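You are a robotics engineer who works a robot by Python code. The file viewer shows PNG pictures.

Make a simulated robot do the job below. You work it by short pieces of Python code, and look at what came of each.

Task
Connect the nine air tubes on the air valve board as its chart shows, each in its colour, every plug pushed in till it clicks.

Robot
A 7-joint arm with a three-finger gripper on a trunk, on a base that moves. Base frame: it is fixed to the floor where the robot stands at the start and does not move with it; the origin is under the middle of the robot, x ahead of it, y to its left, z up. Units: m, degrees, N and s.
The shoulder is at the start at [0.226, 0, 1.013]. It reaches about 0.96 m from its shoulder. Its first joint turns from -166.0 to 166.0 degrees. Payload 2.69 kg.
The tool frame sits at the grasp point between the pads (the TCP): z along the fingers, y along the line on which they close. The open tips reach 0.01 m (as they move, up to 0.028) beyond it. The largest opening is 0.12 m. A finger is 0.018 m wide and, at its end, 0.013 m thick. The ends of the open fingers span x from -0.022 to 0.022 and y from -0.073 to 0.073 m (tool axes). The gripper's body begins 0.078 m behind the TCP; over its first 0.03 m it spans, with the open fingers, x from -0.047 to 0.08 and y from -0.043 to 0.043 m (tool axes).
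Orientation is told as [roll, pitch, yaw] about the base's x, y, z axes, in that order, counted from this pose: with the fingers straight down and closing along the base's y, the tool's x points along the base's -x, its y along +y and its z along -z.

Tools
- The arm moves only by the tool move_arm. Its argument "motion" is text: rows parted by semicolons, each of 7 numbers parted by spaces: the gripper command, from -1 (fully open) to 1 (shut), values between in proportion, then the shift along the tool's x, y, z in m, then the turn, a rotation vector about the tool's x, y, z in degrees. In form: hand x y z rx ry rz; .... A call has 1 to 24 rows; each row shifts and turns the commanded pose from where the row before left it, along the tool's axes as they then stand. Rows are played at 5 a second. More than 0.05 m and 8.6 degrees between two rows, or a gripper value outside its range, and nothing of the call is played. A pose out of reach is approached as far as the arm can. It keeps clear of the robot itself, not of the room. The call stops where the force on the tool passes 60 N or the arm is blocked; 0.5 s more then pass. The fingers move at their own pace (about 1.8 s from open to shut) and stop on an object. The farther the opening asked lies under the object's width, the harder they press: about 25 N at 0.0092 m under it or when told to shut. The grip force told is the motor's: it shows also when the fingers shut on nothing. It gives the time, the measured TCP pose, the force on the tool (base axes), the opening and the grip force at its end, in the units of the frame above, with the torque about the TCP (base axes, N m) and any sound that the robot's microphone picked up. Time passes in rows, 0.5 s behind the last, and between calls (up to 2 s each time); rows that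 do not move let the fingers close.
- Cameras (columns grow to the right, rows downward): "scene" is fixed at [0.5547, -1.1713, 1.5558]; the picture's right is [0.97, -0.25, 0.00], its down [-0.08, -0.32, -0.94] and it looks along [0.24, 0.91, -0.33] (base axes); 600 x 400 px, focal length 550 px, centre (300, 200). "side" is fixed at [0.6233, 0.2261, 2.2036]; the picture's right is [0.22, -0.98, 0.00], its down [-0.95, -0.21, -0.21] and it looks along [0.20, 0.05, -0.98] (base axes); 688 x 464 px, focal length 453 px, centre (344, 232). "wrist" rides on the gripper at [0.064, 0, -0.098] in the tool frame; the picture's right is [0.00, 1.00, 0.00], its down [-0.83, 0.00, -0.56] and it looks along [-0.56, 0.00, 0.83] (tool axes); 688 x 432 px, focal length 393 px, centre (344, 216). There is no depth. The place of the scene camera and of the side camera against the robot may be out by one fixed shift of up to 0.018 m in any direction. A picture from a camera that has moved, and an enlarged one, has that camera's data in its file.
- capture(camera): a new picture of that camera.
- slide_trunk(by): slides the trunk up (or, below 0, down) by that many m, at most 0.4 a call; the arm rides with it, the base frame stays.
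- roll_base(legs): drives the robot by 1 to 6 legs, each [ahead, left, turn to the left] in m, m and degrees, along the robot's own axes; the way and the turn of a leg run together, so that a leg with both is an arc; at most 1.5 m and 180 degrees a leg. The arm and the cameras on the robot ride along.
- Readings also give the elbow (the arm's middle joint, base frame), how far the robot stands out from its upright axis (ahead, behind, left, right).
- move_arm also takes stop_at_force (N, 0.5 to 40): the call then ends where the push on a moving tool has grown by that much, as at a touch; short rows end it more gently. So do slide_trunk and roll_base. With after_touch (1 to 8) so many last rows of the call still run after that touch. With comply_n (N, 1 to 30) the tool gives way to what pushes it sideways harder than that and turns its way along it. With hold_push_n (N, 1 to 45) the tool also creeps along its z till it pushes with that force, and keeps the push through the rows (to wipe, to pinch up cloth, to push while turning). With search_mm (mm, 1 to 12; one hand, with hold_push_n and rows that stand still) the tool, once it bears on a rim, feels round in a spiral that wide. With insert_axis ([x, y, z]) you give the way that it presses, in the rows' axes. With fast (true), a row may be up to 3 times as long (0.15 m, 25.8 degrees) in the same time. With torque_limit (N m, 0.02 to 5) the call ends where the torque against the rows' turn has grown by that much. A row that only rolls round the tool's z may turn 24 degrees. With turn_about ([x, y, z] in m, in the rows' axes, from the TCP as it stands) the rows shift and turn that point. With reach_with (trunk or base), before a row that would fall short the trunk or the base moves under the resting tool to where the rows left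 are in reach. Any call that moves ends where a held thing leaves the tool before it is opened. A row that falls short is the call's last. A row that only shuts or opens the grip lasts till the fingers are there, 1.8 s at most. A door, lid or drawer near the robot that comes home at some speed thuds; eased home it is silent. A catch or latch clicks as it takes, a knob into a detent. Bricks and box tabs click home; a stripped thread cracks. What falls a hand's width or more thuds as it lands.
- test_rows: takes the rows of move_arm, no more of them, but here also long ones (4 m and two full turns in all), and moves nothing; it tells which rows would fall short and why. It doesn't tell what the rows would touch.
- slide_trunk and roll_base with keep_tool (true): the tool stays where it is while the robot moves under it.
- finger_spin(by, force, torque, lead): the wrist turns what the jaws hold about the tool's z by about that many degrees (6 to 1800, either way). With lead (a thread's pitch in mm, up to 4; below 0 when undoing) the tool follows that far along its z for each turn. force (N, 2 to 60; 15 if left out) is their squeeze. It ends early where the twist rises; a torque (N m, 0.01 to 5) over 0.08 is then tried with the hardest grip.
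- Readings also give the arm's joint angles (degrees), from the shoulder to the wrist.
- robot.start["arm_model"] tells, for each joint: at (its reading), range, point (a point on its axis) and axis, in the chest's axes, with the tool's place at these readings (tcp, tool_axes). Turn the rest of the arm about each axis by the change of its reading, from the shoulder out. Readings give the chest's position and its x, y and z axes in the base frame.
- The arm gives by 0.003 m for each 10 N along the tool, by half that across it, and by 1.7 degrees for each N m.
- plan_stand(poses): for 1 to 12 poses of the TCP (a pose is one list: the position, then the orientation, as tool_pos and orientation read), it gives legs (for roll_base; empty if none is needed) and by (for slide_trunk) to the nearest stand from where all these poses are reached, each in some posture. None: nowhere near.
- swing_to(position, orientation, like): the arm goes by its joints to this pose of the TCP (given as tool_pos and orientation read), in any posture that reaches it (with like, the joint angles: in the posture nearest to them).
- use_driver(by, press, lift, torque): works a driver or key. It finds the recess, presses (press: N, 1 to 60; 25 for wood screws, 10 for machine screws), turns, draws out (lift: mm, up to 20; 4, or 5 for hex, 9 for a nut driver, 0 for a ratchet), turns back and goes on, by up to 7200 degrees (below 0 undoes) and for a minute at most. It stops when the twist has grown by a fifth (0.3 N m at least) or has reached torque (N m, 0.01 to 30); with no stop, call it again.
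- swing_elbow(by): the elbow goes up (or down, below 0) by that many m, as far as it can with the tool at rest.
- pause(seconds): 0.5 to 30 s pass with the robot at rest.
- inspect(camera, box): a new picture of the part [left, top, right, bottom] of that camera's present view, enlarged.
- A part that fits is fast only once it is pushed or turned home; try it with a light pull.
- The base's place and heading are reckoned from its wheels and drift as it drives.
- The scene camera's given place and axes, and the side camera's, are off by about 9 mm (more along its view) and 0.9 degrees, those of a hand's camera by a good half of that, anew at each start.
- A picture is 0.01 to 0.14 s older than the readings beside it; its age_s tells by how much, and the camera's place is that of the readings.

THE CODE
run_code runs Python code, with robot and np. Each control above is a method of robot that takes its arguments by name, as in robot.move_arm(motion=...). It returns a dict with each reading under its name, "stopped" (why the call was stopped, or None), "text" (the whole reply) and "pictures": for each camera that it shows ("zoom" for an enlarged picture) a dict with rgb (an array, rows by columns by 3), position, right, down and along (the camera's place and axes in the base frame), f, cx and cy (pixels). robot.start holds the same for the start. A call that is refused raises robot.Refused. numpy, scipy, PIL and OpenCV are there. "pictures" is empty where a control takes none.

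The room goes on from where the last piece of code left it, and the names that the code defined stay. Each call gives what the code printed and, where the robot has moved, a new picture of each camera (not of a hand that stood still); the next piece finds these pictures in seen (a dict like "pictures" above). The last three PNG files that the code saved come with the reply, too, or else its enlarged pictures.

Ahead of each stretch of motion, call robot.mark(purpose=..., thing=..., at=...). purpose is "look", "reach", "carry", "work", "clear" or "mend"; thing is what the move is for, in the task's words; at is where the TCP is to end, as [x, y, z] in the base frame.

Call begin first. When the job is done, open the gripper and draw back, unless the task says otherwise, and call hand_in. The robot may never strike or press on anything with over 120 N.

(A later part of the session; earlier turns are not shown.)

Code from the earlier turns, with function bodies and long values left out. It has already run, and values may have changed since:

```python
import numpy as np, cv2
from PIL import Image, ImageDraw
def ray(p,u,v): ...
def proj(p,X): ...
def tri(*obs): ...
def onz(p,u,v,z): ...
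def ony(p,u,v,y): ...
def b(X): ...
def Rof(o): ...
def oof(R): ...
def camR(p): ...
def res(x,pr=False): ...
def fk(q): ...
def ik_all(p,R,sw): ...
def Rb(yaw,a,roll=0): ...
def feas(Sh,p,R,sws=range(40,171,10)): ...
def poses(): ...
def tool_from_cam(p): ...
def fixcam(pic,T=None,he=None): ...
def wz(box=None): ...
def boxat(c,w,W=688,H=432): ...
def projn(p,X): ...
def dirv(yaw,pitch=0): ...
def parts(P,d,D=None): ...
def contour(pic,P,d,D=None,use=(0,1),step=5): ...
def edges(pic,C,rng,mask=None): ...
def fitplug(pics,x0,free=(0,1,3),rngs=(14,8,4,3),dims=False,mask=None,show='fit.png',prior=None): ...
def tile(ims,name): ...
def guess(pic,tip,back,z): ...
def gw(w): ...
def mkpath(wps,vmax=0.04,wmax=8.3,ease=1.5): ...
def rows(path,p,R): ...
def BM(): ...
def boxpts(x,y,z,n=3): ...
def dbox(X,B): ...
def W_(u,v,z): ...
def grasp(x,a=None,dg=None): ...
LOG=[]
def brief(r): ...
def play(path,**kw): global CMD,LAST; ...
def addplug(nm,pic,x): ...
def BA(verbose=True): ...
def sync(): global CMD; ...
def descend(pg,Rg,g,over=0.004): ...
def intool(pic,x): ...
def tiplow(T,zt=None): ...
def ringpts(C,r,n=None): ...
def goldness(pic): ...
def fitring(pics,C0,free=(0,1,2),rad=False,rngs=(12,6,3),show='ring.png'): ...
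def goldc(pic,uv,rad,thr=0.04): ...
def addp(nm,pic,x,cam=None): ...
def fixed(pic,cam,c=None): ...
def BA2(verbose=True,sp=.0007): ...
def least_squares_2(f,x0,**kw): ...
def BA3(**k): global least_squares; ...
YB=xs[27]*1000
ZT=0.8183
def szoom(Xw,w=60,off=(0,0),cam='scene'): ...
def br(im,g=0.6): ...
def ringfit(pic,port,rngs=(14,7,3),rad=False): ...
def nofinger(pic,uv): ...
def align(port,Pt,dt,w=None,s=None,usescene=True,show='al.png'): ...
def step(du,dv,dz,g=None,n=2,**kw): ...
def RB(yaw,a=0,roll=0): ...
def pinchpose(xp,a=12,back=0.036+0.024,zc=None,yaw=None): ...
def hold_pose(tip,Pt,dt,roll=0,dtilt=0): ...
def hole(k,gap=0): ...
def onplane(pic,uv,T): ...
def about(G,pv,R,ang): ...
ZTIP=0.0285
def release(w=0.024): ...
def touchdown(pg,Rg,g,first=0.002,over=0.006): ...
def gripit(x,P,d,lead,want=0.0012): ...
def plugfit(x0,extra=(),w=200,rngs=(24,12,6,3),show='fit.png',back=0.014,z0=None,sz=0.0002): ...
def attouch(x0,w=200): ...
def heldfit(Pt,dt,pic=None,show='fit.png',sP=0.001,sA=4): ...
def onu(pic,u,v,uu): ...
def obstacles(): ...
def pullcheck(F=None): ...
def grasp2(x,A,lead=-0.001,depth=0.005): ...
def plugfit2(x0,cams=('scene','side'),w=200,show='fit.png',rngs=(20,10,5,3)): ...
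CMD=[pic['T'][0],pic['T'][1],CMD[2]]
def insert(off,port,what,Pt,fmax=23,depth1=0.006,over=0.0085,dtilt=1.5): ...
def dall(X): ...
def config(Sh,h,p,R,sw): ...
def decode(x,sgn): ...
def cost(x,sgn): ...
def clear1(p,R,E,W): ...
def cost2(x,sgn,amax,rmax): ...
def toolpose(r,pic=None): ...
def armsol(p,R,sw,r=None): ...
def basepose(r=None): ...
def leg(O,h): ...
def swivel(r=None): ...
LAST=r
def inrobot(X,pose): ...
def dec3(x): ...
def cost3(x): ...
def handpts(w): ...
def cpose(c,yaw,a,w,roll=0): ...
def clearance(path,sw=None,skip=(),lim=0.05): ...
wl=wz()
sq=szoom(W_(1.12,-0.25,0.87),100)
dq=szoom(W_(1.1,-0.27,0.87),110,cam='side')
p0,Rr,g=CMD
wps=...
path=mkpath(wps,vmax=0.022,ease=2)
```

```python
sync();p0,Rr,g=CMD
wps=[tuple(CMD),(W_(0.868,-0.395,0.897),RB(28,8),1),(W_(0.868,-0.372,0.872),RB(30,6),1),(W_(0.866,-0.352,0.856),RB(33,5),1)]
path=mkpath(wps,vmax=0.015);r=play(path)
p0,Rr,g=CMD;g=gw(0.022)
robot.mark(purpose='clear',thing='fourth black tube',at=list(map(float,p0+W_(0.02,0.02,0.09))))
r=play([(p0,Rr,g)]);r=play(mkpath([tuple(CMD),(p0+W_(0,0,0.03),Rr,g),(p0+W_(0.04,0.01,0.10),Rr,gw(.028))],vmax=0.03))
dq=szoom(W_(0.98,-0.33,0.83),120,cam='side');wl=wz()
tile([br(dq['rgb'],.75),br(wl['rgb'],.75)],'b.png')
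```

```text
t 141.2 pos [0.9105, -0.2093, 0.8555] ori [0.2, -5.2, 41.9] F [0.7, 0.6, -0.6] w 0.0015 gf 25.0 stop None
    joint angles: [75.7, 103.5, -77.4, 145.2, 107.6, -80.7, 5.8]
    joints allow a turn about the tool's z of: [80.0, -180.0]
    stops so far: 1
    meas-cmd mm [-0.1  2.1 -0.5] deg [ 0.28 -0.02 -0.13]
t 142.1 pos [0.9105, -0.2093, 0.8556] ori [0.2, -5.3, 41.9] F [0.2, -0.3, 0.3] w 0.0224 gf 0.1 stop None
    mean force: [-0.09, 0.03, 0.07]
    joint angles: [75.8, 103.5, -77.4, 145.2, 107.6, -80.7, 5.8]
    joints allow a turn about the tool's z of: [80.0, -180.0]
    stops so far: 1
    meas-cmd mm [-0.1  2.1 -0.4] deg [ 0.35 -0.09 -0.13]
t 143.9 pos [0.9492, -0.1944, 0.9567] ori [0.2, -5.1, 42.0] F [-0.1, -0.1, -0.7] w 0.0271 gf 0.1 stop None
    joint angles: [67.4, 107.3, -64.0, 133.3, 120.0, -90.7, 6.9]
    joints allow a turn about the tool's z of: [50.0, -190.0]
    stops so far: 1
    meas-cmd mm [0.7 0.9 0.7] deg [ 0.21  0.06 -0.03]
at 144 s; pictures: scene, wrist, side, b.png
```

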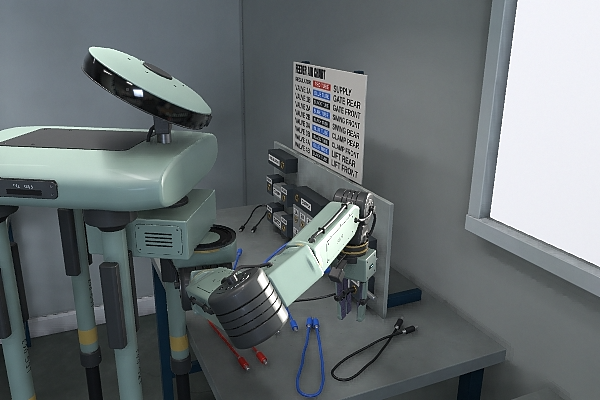

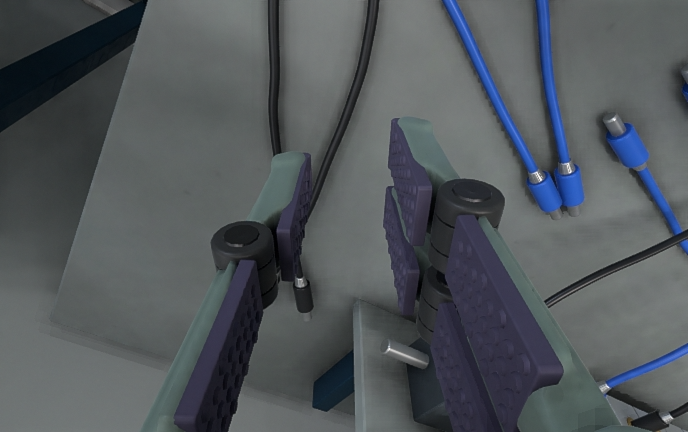

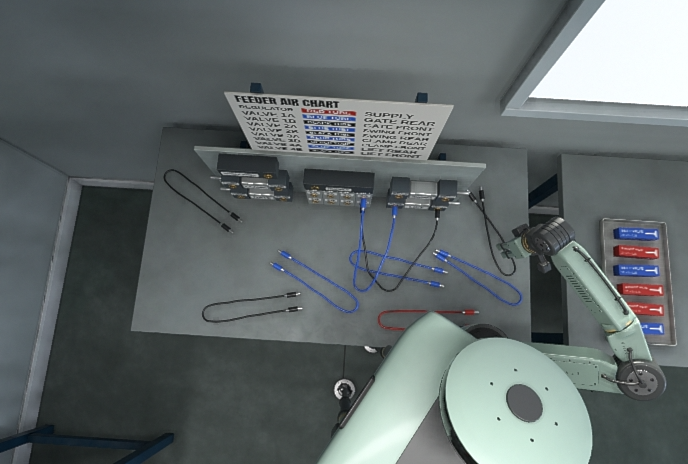

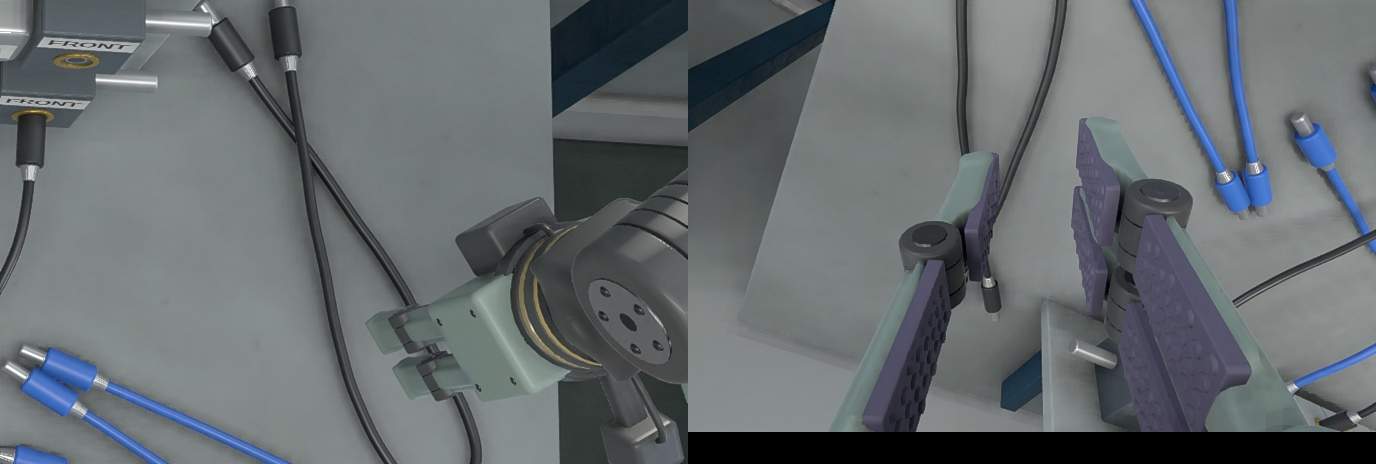

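```python
from PIL import Image
for c in ['scene','side','wrist']:
    r=robot.capture(camera=c)
    Image.fromarray(r['pictures'][c]['rgb']).save(f'/tmp/{c}.png')
```

```text
at 144 s; pictures: scene.png, side.png, wrist.png
```

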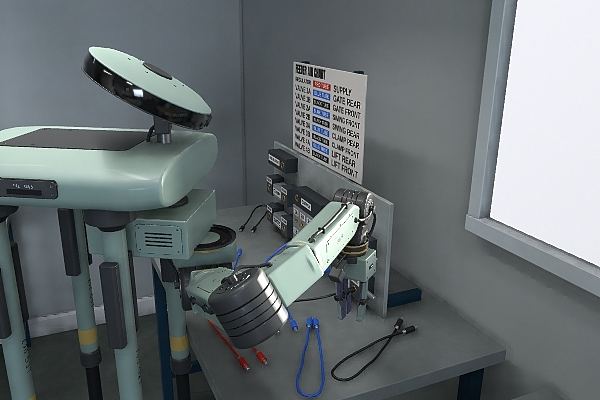

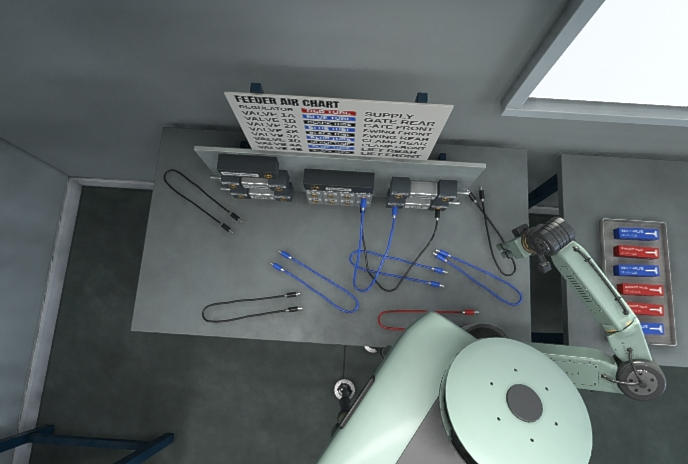

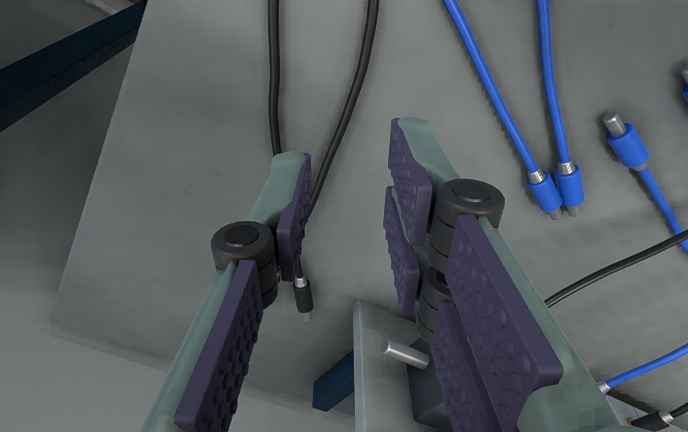

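```python
s1=szoom(W_(1.05,-0.27,ZT),110);d1=szoom(W_(1.05,-0.27,ZT),110,cam='side');w1=wz(boxat((290,280),200))
Image.fromarray(br(s1['rgb'])).save('a.png');Image.fromarray(br(d1['rgb'])).save('b.png');Image.fromarray(br(w1['rgb'])).save('c.png')
print(s1['rgb'].shape,d1['rgb'].shape,w1['rgb'].shape)
print(basepose(),swivel(),LAST['joint angles'],b(CMD[0]),oof(CMD[1]))
```

```text
(400, 600, 3) (464, 688, 3) (432, 688, 3)
(array([ 0.4262, -0.0998]), np.float64(-31.579754295810496)) 97.12201866001602 [67.4, 107.3, -64.0, 133.3, 120.0, -90.7, 6.9] [ 0.906 -0.342  0.956] [-0.     -5.     42.0485]
at 144 s; pictures: a.png, b.png, c.png
```

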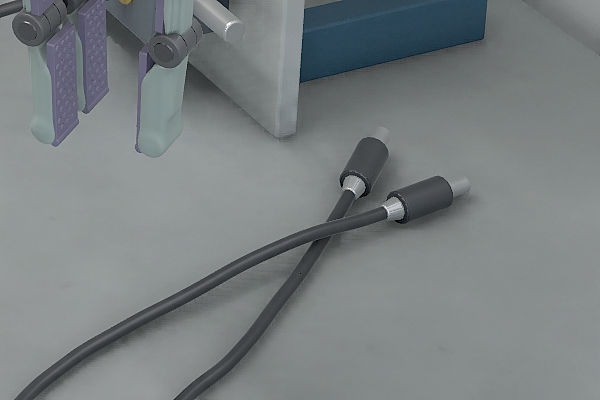

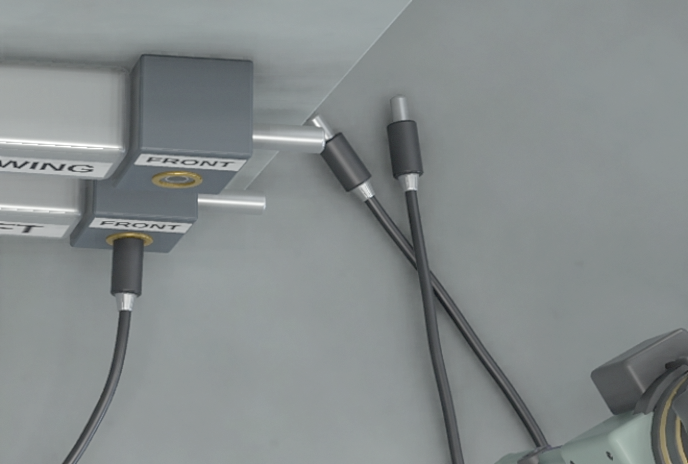

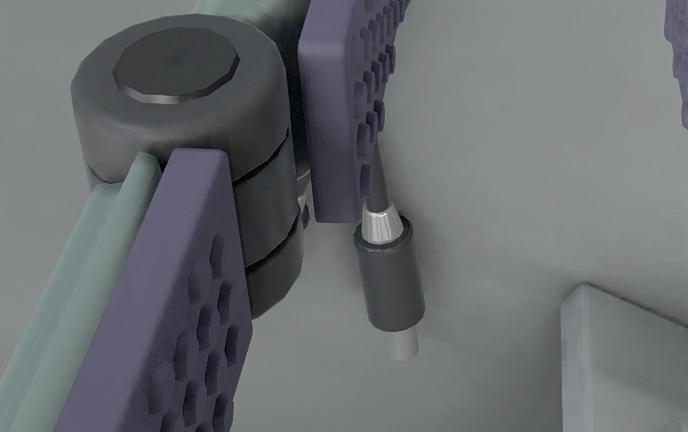

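```python
zc=ZT+0.0075
gs=guess(s1,(467,184),(392,207),zc);gd=guess(d1,(399,98),(406,176),zc)
print(b(np.array(gs[:3])),gs[3]-YB,b(np.array(gd[:3])),gd[3]-YB)
x,e,g=fitplug([s1,d1],list((np.array(gs)+gd)/2),free=(0,1,2,3,4),rngs=(12,6,3),show='fit.png')
print(b(x[:3]),x[3]-YB,x[4],e,g)
xs,e,g=fitplug([s1],gs,free=(0,1,3),rngs=(12,6,3),show='fit2.png');print(b(xs[:3]),xs[3]-YB,e,g)
xd,e,g=fitplug([d1],gd,free=(0,1,3),rngs=(12,6,3),show='fit3.png');print(b(xd[:3]),xd[3]-YB,e,g)
gl=guess(w1,(403,354),(383,232),zc);xl,e,g=fitplug([w1],gl,free=(0,1,3),rngs=(12,6,3),show=None);print('left plug wrist',b(xl[:3]),xl[3]-YB,e,g)
gl=guess(s1,(381,132),(355,181),zc);xl2,e,g=fitplug([s1],gl,free=(0,1,3),rngs=(12,6,3),show=None);print('left plug scene',b(xl2[:3]),xl2[3]-YB,e,g)
gl=guess(d1,(315,119),(360,184),zc);xl3,e,g=fitplug([d1],gl,free=(0,1,3),rngs=(12,6,3),show=None);print('left plug side',b(xl3[:3]),xl3[3]-YB,e,g)
```

```text
[ 1.1074 -0.2984  0.8258] 2.7930309754876355 [ 1.1083 -0.2963  0.8258] 4.952161154690788
[ 1.1088 -0.2965  0.8244] 7.883960552282028 -1.2788285657840446 0.39894992874074914 0.8888888888888888
[ 1.1075 -0.2983  0.8258] 6.613648584068985 0.44748245821724436 0.8780487804878049
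[ 1.1085 -0.2961  0.8258] 8.165870315161817 0.38469589054777514 0.8536585365853658
left plug wrist [ 1.0987 -0.2569  0.8258] 36.67289709802585 0.4988535754200615 0.7796610169491526
left plug scene [ 1.0985 -0.2561  0.8258] 39.51398728702294 0.48640610146248 0.8484848484848485
left plug side [ 1.097  -0.2589  0.8258] 37.497016404997375 0.44746887813249564 0.8536585365853658
at 144 s; pictures: fit.png, fit2.png, fit3.png
```

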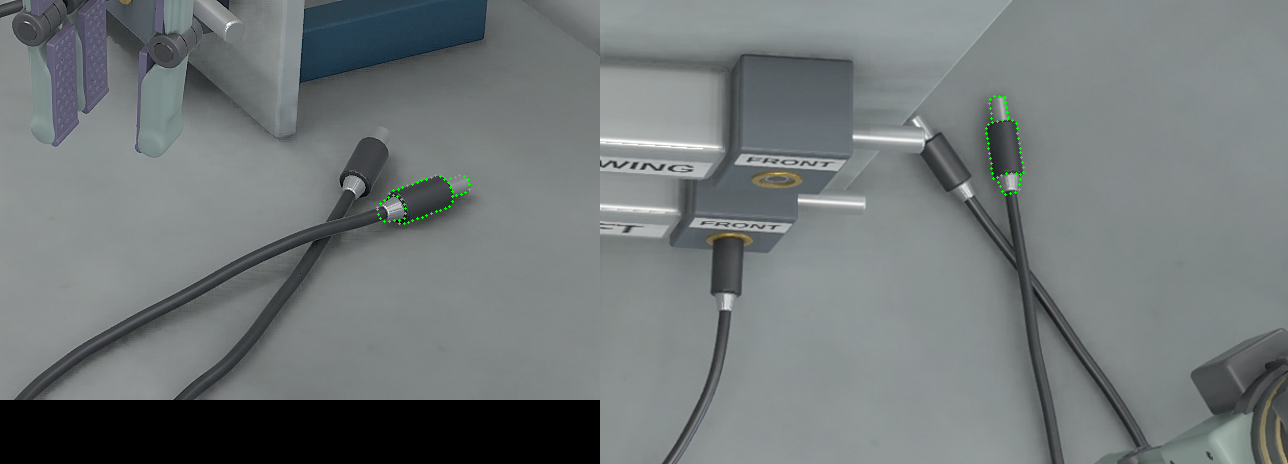

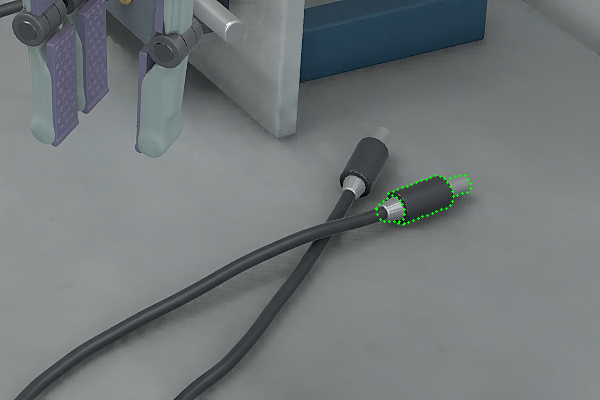

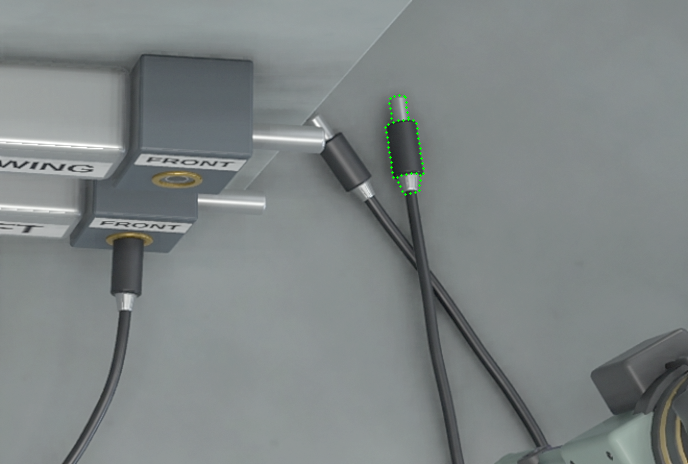

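```python
xH=np.array([*W_(1.108,-0.297,ZT+0.0075),YB+7.5,0])
pg,Rg,Pt,dt,tch=grasp2(xH,13,lead=-0.0008)
dH=dirv(xH[3]);nH=np.array([-dH[1],dH[0],0])
hov=pg+0.024*dH-0.002*nH+[0,0,0.035]
sync()
path=mkpath([tuple(CMD),(W_(1.04,-0.32,0.93),RB(14,11),gw(0.024)),(hov,Rg,gw(0.022))],vmax=0.04)
clearance(path+[(hov-[0,0,0.035],Rg,gw(0.022)),(pg,Rg,gw(0.022))],lim=0.08)
print(robot.test_rows(motion=';'.join(rows(path+[(hov-[0,0,0.035],Rg,gw(0.022)),(pg,Rg,gw(0.022))],*CMD[:2])))['text'])
print(b(hov),len(path))
```

```text
grasp: hand tilt 13.0 P [-0.0205  0.      0.0313] overlap 2.8 tip over table mm 0.7 touch True
clear {'fing': (0.057, 'board', 8), 'link': (0.047, 'board', 8), 'body': (0.044, 'board', 8), 'box': (0.063, 'board', 8), 'cam': (0.07, 'board', 7), 'neck': (0.047, 'board', 8), 'fore': (0.065, 'board', 6), 'j6': (0.036, 'board', 6)}
q min [ 38. 100. -87. 113.  93. -90.   9.] max [ 66. 107. -65. 132. 119. -78.  40.]
every row is in reach
[ 1.1052 -0.2994  0.8867] 7
at 144 s; pictures: scene, wrist, side
```

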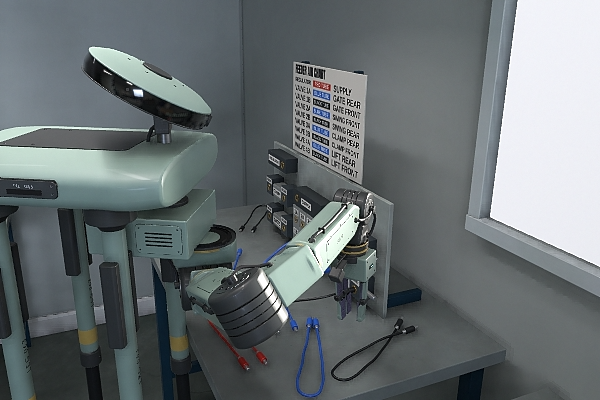

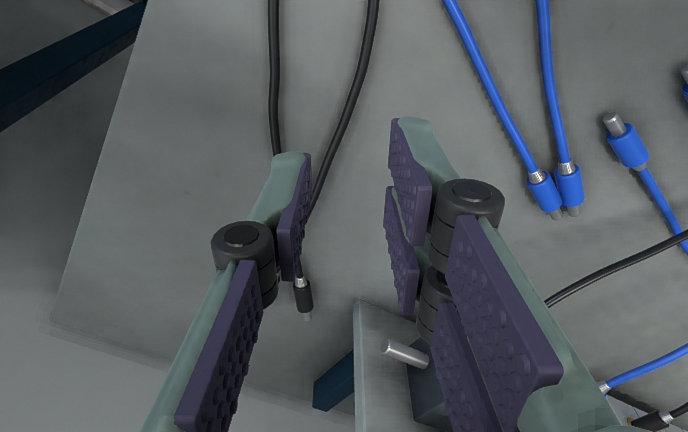

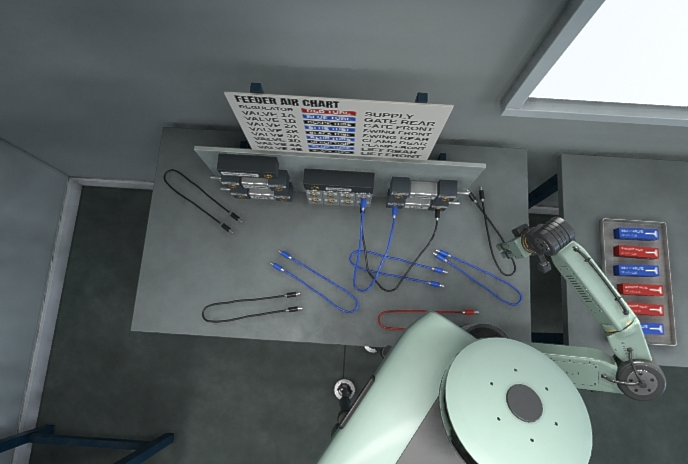

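```python
robot.mark(purpose='reach',thing='black tube plug',at=list(map(float,pg)))
play(path)
x,pic=plugfit(xH,w=220)
Image.fromarray(br(wz(boxat((360,110),340))['rgb'])).save('a.png')
```

```text
t 146.0 pos [1.1409, -0.1232, 0.8874] ori [-0.2, -13.4, 16.2] F [0.0, -0.3, -0.9] w 0.0225 gf 0.0 stop None
    joint angles: [38.6, 106.7, -85.4, 113.2, 98.9, -77.0, 37.2]
    joints allow a turn about the tool's z of: [140.0, -210.0]
    stops so far: 1
    meas-cmd mm [ 2.3 -1.4  0.7] deg [-0.07 -0.44 -0.39]
plug [ 1.1116 -0.2954  0.8225] yaw 7.2 pitch 1.1 moved mm [ 3.3  2.1 -3.3] fit 0.41 0.92
at 146 s; pictures: scene, wrist, side, fit.png, a.png
```

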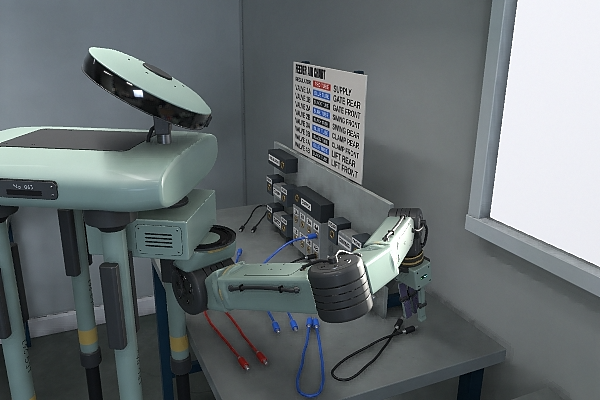

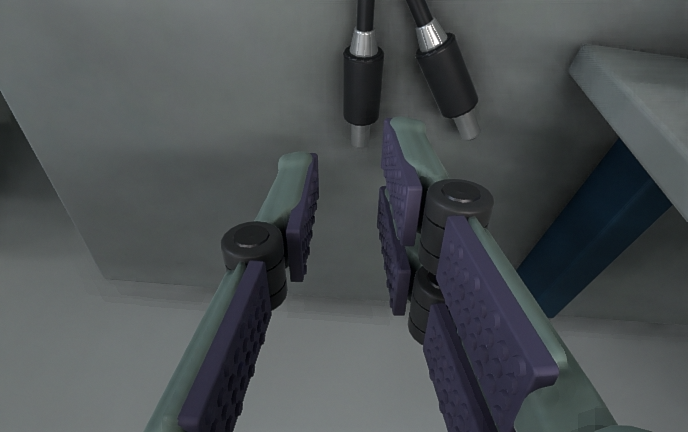

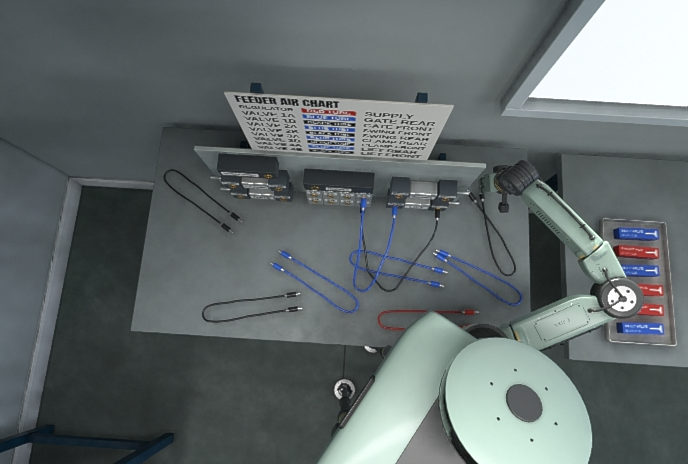

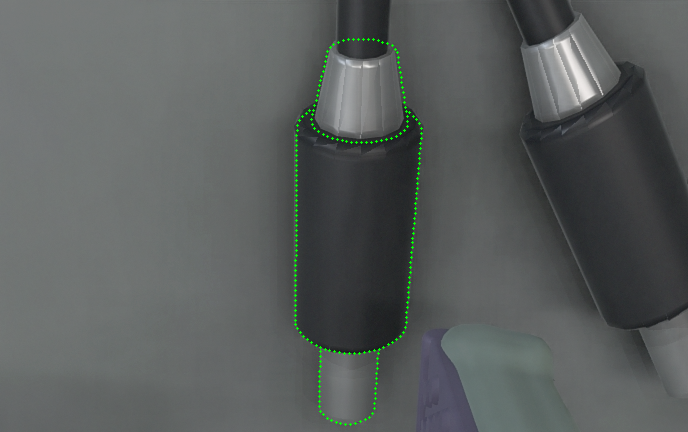

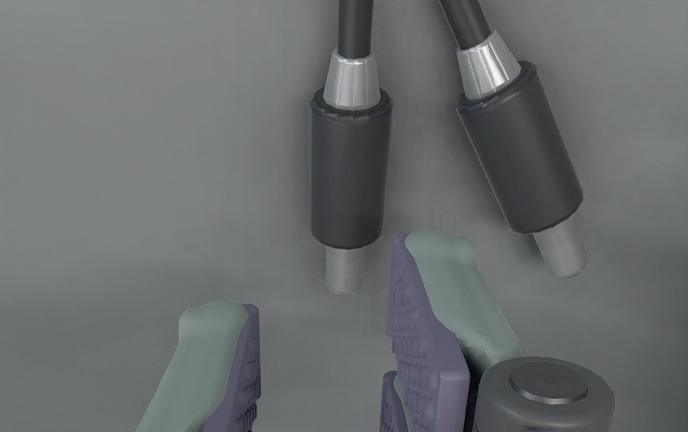

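```python
x0=x.copy();
A=onz(pic,*proj(pic,x[:3]),ZT+0.0075);x0[:3]=A;x0[4]=0
xr,e,g=fitplug([pic],x0,free=(0,1,3),rngs=(12,6,3),mask=nofinger,show='fit.png');print(b(xr[:3]),xr[3]-YB,e,g)
w2=wz(boxat((400,90),220));w2=fixcam(w2,pic['T'])
xl=guess(w2,*[proj(w2,onz(wz(),u,v,zc)) for u,v in ((469,134),(432,38))],zc)
xl,e,g=fitplug([w2],xl,free=(0,1,3),rngs=(16,8,4,3),mask=nofinger,show='fit2.png');print(b(xl[:3]),xl[3]-YB,e,g)
dH=dirv(xr[3]);nH=np.array([-dH[1],dH[0],0]);dl_=dirv(xl[3])
for s in (0.014,0,-0.014,-0.028,-0.036,-0.05):
    q=xl[:3]+s*dl_-xr[:3];print(s,round(q@dH,4),round(q@nH,4))
print(intool(pic,xr))
```

```text
[ 1.1093 -0.2959  0.8258] 7.618099809178089 0.5784064305457048 0.7039473684210527
[ 1.0988 -0.2572  0.8258] 38.198925985714425 0.5108959902503857 0.916083916083916
0.014 0.0068 0.0469
0 -0.0053 0.0398
-0.014 -0.0173 0.0326
-0.028 -0.0294 0.0255
-0.036 -0.0363 0.0215
-0.05 -0.0483 0.0143
(array([0.0111, 0.0049, 0.0601]), array([-0.9729,  0.006 ,  0.231 ]))
at 146 s; pictures: fit.png, fit2.png
```

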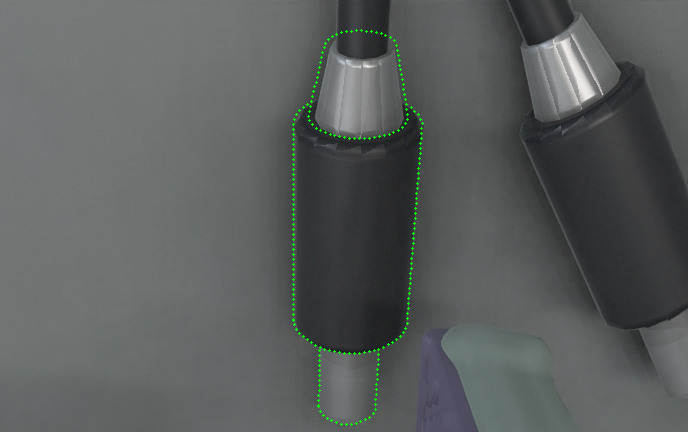

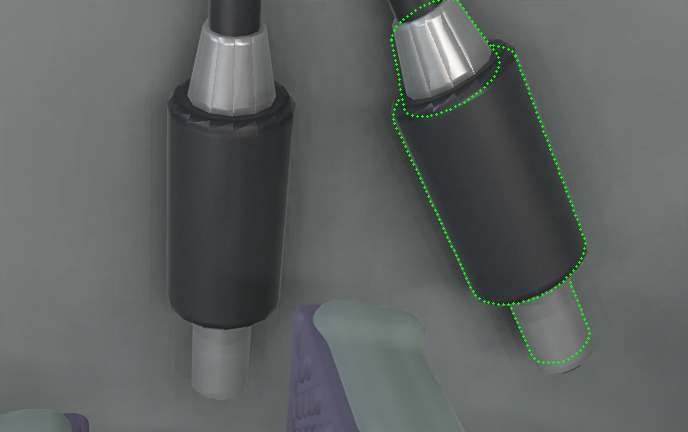

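```python
xr=xr[:5].copy();xr[4]=0
pg,Rg,Pt,dt,tch=grasp2(xr,13,lead=-0.0008)
CMD=[pic['T'][0],pic['T'][1],CMD[2]];g=gw(0.022)
a0=pg+0.027*dH-0.002*nH
play([(a0+[0,0,0.024],Rg,g),(a0+[0,0,0.014],Rg,g)])
path=[(a0+[0,0,0.009],Rg,g),(a0+[0,0,0.005],Rg,g),(a0+[0,0,0.003],Rg,g)]+[(pg+s*dH-0.002*nH*min(1,.4+s/0.02)+[0,0,0.0025],Rg,g) for s in (0.023,0.018,0.013,0.008,0.004,0.001)]+[(pg-0.0008*nH+[0,0,z],Rg,g) for z in np.arange(0.0018,-0.0062,-0.0012)]
r=play(path,stop_at_force=3.5)
print(b(toolpose(r)[0]-pg))
res=attouch(xr)
```

```text
grasp: hand tilt 13.0 P [-0.0205  0.      0.0313] overlap 2.8 tip over table mm 0.7 touch True
t 146.9 pos [1.141, -0.1196, 0.8663] ori [0.1, -12.9, 16.7] F [0.3, 0.9, 0.6] w 0.0225 gf 0.0 stop None
    joint angles: [37.7, 104.9, -87.5, 113.5, 96.9, -76.0, 37.6]
    joints allow a turn about the tool's z of: [140.0, -210.0]
    stops so far: 1
    meas-cmd mm [-1.5  0.1  0.6] deg [0.06 0.12 0.06]
t 150.1 pos [1.1146, -0.127, 0.8537] ori [0.1, -12.9, 16.7] F [-0.3, 0.2, 0.7] w 0.0225 gf 0.0 stop stopped in row 14: the force on the tool changed by as much as was asked; the commanded pose now lies on the row's line, as far along as the tool got
    joint angles: [41.4, 104.4, -87.9, 119.0, 95.5, -74.7, 39.4]
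    joints allow a turn about the tool's z of: [130.0, -210.0]
    stops so far: 1
    stopped in row 14: the force on the tool changed by as much as was asked; the commanded pose now lies on the row's line, as far along as the tool got
[-0.0017 -0.0012  0.002 ]
plug [ 1.1052 -0.2951  0.8285] yaw 8.2 pitch 0.3 moved mm [-4.2  0.2  2.7] fit 0.49 0.76
table at 0.8199 in tool [-0.0192  0.0023  0.029 ] [-0.9763  0.0076  0.2164] lead mm -2.64 rear overlap 4.18
at 150 s; pictures: scene, wrist, side, fit.png
```

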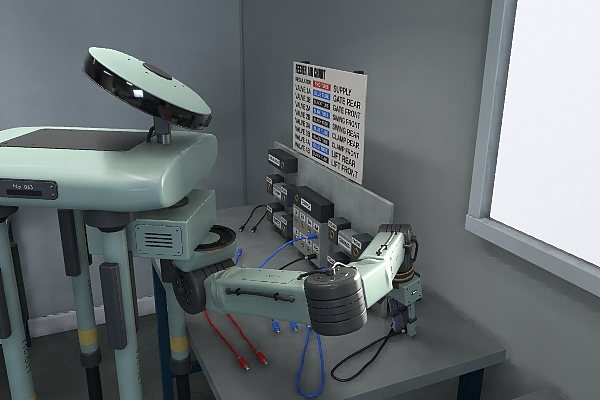

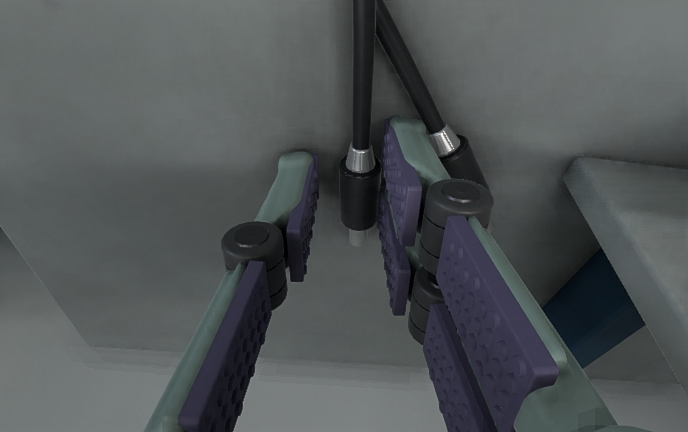

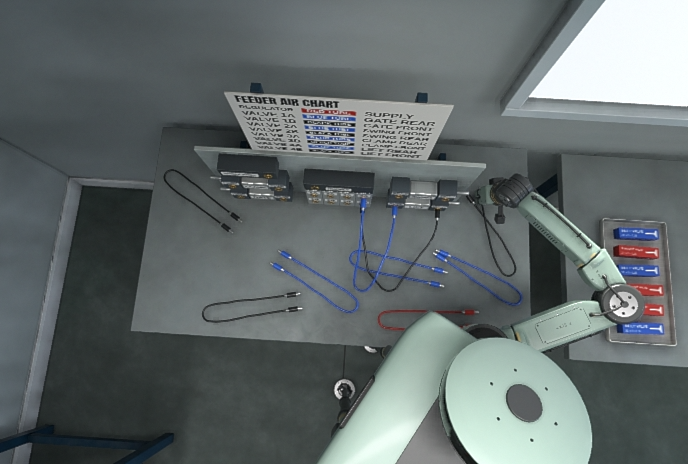

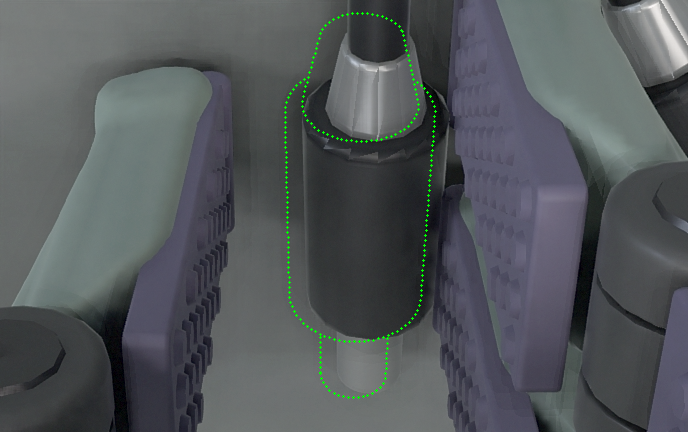

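```python
T=sync();zt=tiplow(T)
pic=wz(boxat((358,195),180))
x0=np.array(res[0]);x0[:3]+=0.0014*nH
for z0 in (zt+0.0075,):
    x1=x0.copy();x1[:3]=onz(pic,*proj(pic,x0[:3]),z0);x1[4]=0
    for fr in ((0,1,3),(0,1,2,3,4)):
        xx,e,g_=fitplug([pic],x1,free=fr,rngs=(6,4,3),mask=nofinger,show='fit%d.png'%len(fr))
        P,d=intool(pic,xx);print(b(xx[:3]),xx[3]-YB,xx[4],e,g_,P,d,'lead',(P-np.array([-0.022,0,ZTIP]))@d,'zt',zt)
Image.fromarray(br(pic['rgb'])).save('a.png')
```

```text
[ 1.1056 -0.2931  0.8274] 8.749737659620267 0.0 0.49144185282074837 0.7226277372262774 [-0.0196  0.0042  0.0303] [-0.9749  0.0168  0.2221] lead -0.0019228017837826835 zt 0.8198683721610662
[ 1.1078 -0.2927  0.8254] 8.898005514515967 0.08599742226285986 0.4779944942879153 0.7039473684210527 [-0.0213  0.0042  0.0327] [-0.9752  0.0194  0.2206] lead 0.00035731426733040685 zt 0.8198683721610662
at 150 s; pictures: fit3.png, fit5.png, a.png
```

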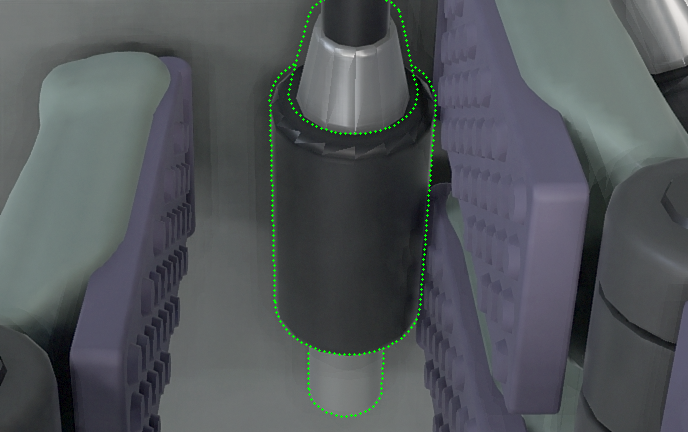

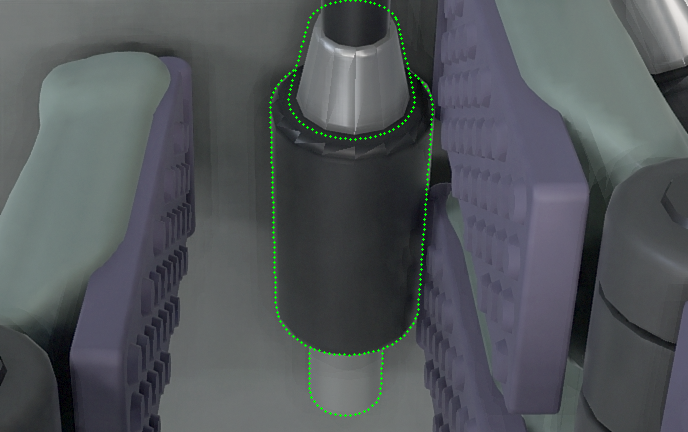

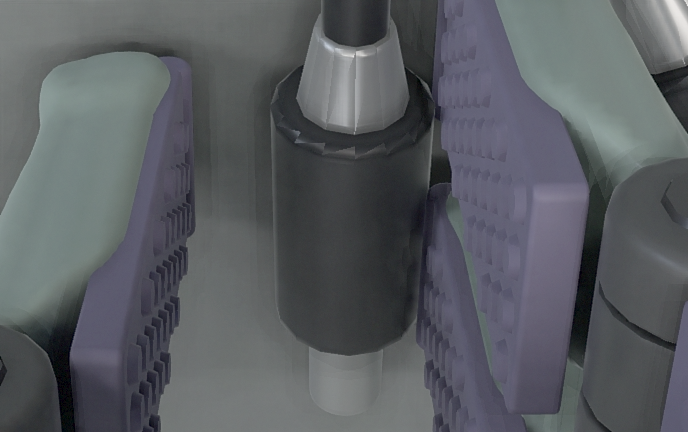

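```python
s=szoom(xx[:3]-0.02*dH+[0,0,0.01],45)
im=br(s['rgb']).copy()
xs,e,g_=fitplug([s],xx[:5],free=(0,1,3),rngs=(12,6,3),mask=nofinger,show='fit.png');print(b(xs[:3]),xs[3]-YB,e,g_)
p,R=T;w=0.0225
def draw(im,pic,pts,col):
    uv=[proj(pic,q) for q in pts]
    for a_,b_ in zip(uv[:-1],uv[1:]): cv2.line(im,tuple(int(round(t)) for t in a_),tuple(int(round(t)) for t in b_),col,1)
for y,xs_ in ((-w/2,(-.009,.009)),(w/2,(-.022,-.004)),(w/2,(.004,.022))):
    draw(im,s,[p+R@np.array(q) for q in ((xs_[0],y,0),(xs_[0],y,ZTIP),(xs_[1],y,ZTIP),(xs_[1],y,0))],(255,255,0))
Image.fromarray(im).save('a.png')
print(robot.pause(seconds=0.5)['text'] if False else LAST['contact_force'])
```

```text
[ 1.1068 -0.2939  0.8254] 9.398695314116187 0.641975510081694 0.8235294117647058
[-0.3, 0.2, 0.7]
at 150 s; pictures: fit.png, a.png
```

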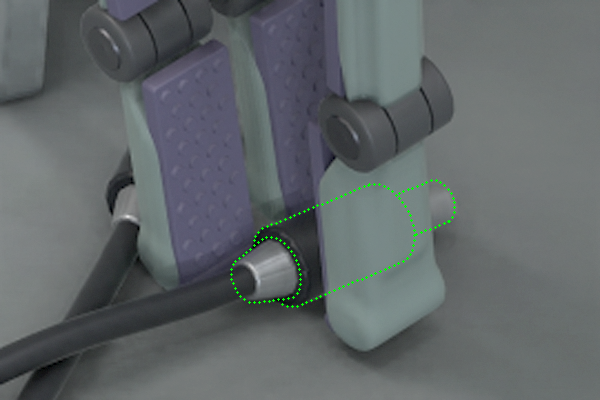

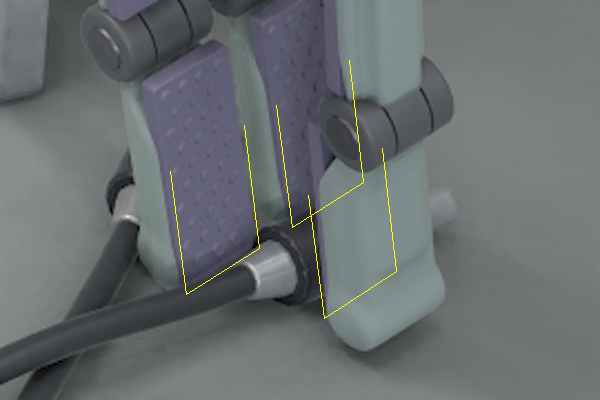

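```python
xj,e,g_=fitplug([pic,s],xx[:5],free=(0,1,2,3,4),rngs=(8,5,3),mask=nofinger,show='fit.png')
P,d=intool(pic,xj);print(b(xj[:3]),xj[3]-YB,xj[4],e,g_,P,d,'lead',(P-np.array([-0.022,0,ZTIP]))@d)
# pixel-ray intersections for collar end & stem tip
for nm,(uw,us) in {'tip':((345,392),(443,202)),'collar end':((357,28),(247,281))}.items():
    X,er=tri((pic,*uw),(s,*us));print(nm,b(X),er,T[1].T@(X-T[0]))
print([ (round(l[1][2],4),round(l[0][0][2],4)) for l in LOG[-3:]], pg[2], T[0][2])
```

```text
[ 1.1086 -0.2925  0.8247] 8.366381664791797 0.6335352676630326 0.40926115359662685 0.8983050847457628 [-0.0219  0.0043  0.0335] [-0.9774  0.0101  0.2113] lead 0.0010562931072575334
tip [ 1.122  -0.2905  0.8245] [0.0004, 0.0004] [-0.0351  0.0045  0.0368]
collar end [ 1.0731 -0.2977  0.8239] [0.0002, 0.0002] [0.0132 0.004  0.0264]
[(0.8874, np.float64(0.8867)), (0.8663, np.float64(0.8657)), (0.8537, np.float64(0.8463))] 0.851724817149758 0.8525295920730156
at 150 s; pictures: fit.png
```

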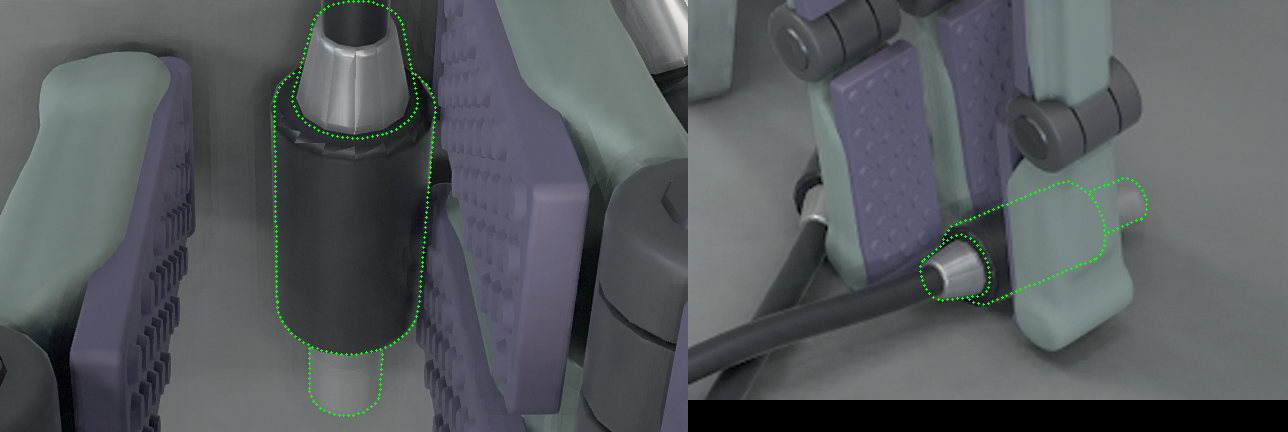

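```python
p0,Rr,g=CMD
r=play([(p0+0.001*nH+[0,0,-0.001],Rr,g),(p0+0.002*nH+[0,0,-0.002],Rr,g)]+[(p0+0.002*nH+[0,0,-0.002],Rr,g)]*3,stop_at_force=4)
print(r['text'])
T=sync();pic=wz(boxat((354,195),180));s=szoom(xx[:3]-0.02*dH+[0,0,0.01],45)
xj2,e,g_=fitplug([pic,s],xj[:5],free=(0,1,2,3,4),rngs=(8,5,3),mask=nofinger,show='fit.png')
P,d=intool(pic,xj2);print(b(xj2[:3]),xj2[3]-YB,xj2[4],e,g_,P,d,'lead',(P-np.array([-0.022,0,ZTIP]))@d,tiplow(T))
```

```text
t 151.3 pos [1.1142, -0.1256, 0.853] ori [0.1, -12.9, 16.7] F [0.8, -0.2, 0.0] w 0.0225 gf 0.1 stop stopped in row 3: the force on the tool changed by as much as was asked; the commanded pose now lies on the row's line, as far along as the tool got
    joint angles: [41.3, 104.4, -87.9, 119.1, 95.5, -74.8, 39.6]
    joints allow a turn about the tool's z of: [130.0, -210.0]
    stops so far: 1
    stopped in row 3: the force on the tool changed by as much as was asked; the commanded pose now lies on the row's line, as far along as the tool got
t: 151.3
tool_pos: [1.1142, -0.1256, 0.853]
orientation: [0.1, -12.9, 16.7]
contact_force: [0.8, -0.2, 0.0]
ft_torque: [0.02, 0.02, 0.02]
width: 0.0225
gripper_force: 0.1
joint angles: [41.3, 104.4, -87.9, 119.1, 95.5, -74.8, 39.6]
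elbow: [0.8294, -0.414, 1.1056]
joints allow a turn about the tool's z of: [130.0, -210.0]
trunk travel left (down, up): [-0.592, 0.021]
robot x, y, heading: [0.434, -0.0322, -22.5]
stands out: [0.695, 0.306, 0.306, 0.306]
chest position: [0.5522, -0.0804, 1.0157]
chest axes: [[0.9237, -0.3831, 0.0], [0.3831, 0.9237, 0.0], [0.0, 0.0, 1.0]]
stops so far: 1
stopped in row 3: the force on the tool changed by as much as was asked; the commanded pose now lies on the row's line, as far along as the tool got
[ 1.1092 -0.2917  0.8243] 8.523197171063137 0.5709013155711565 0.5312998087413923 0.8762886597938144 [-0.0222  0.003   0.0336] [-0.9769  0.0118  0.2132] lead 0.0013290819944120499 0.819439226489353
at 151 s; pictures: scene, wrist, side, fit.png
```

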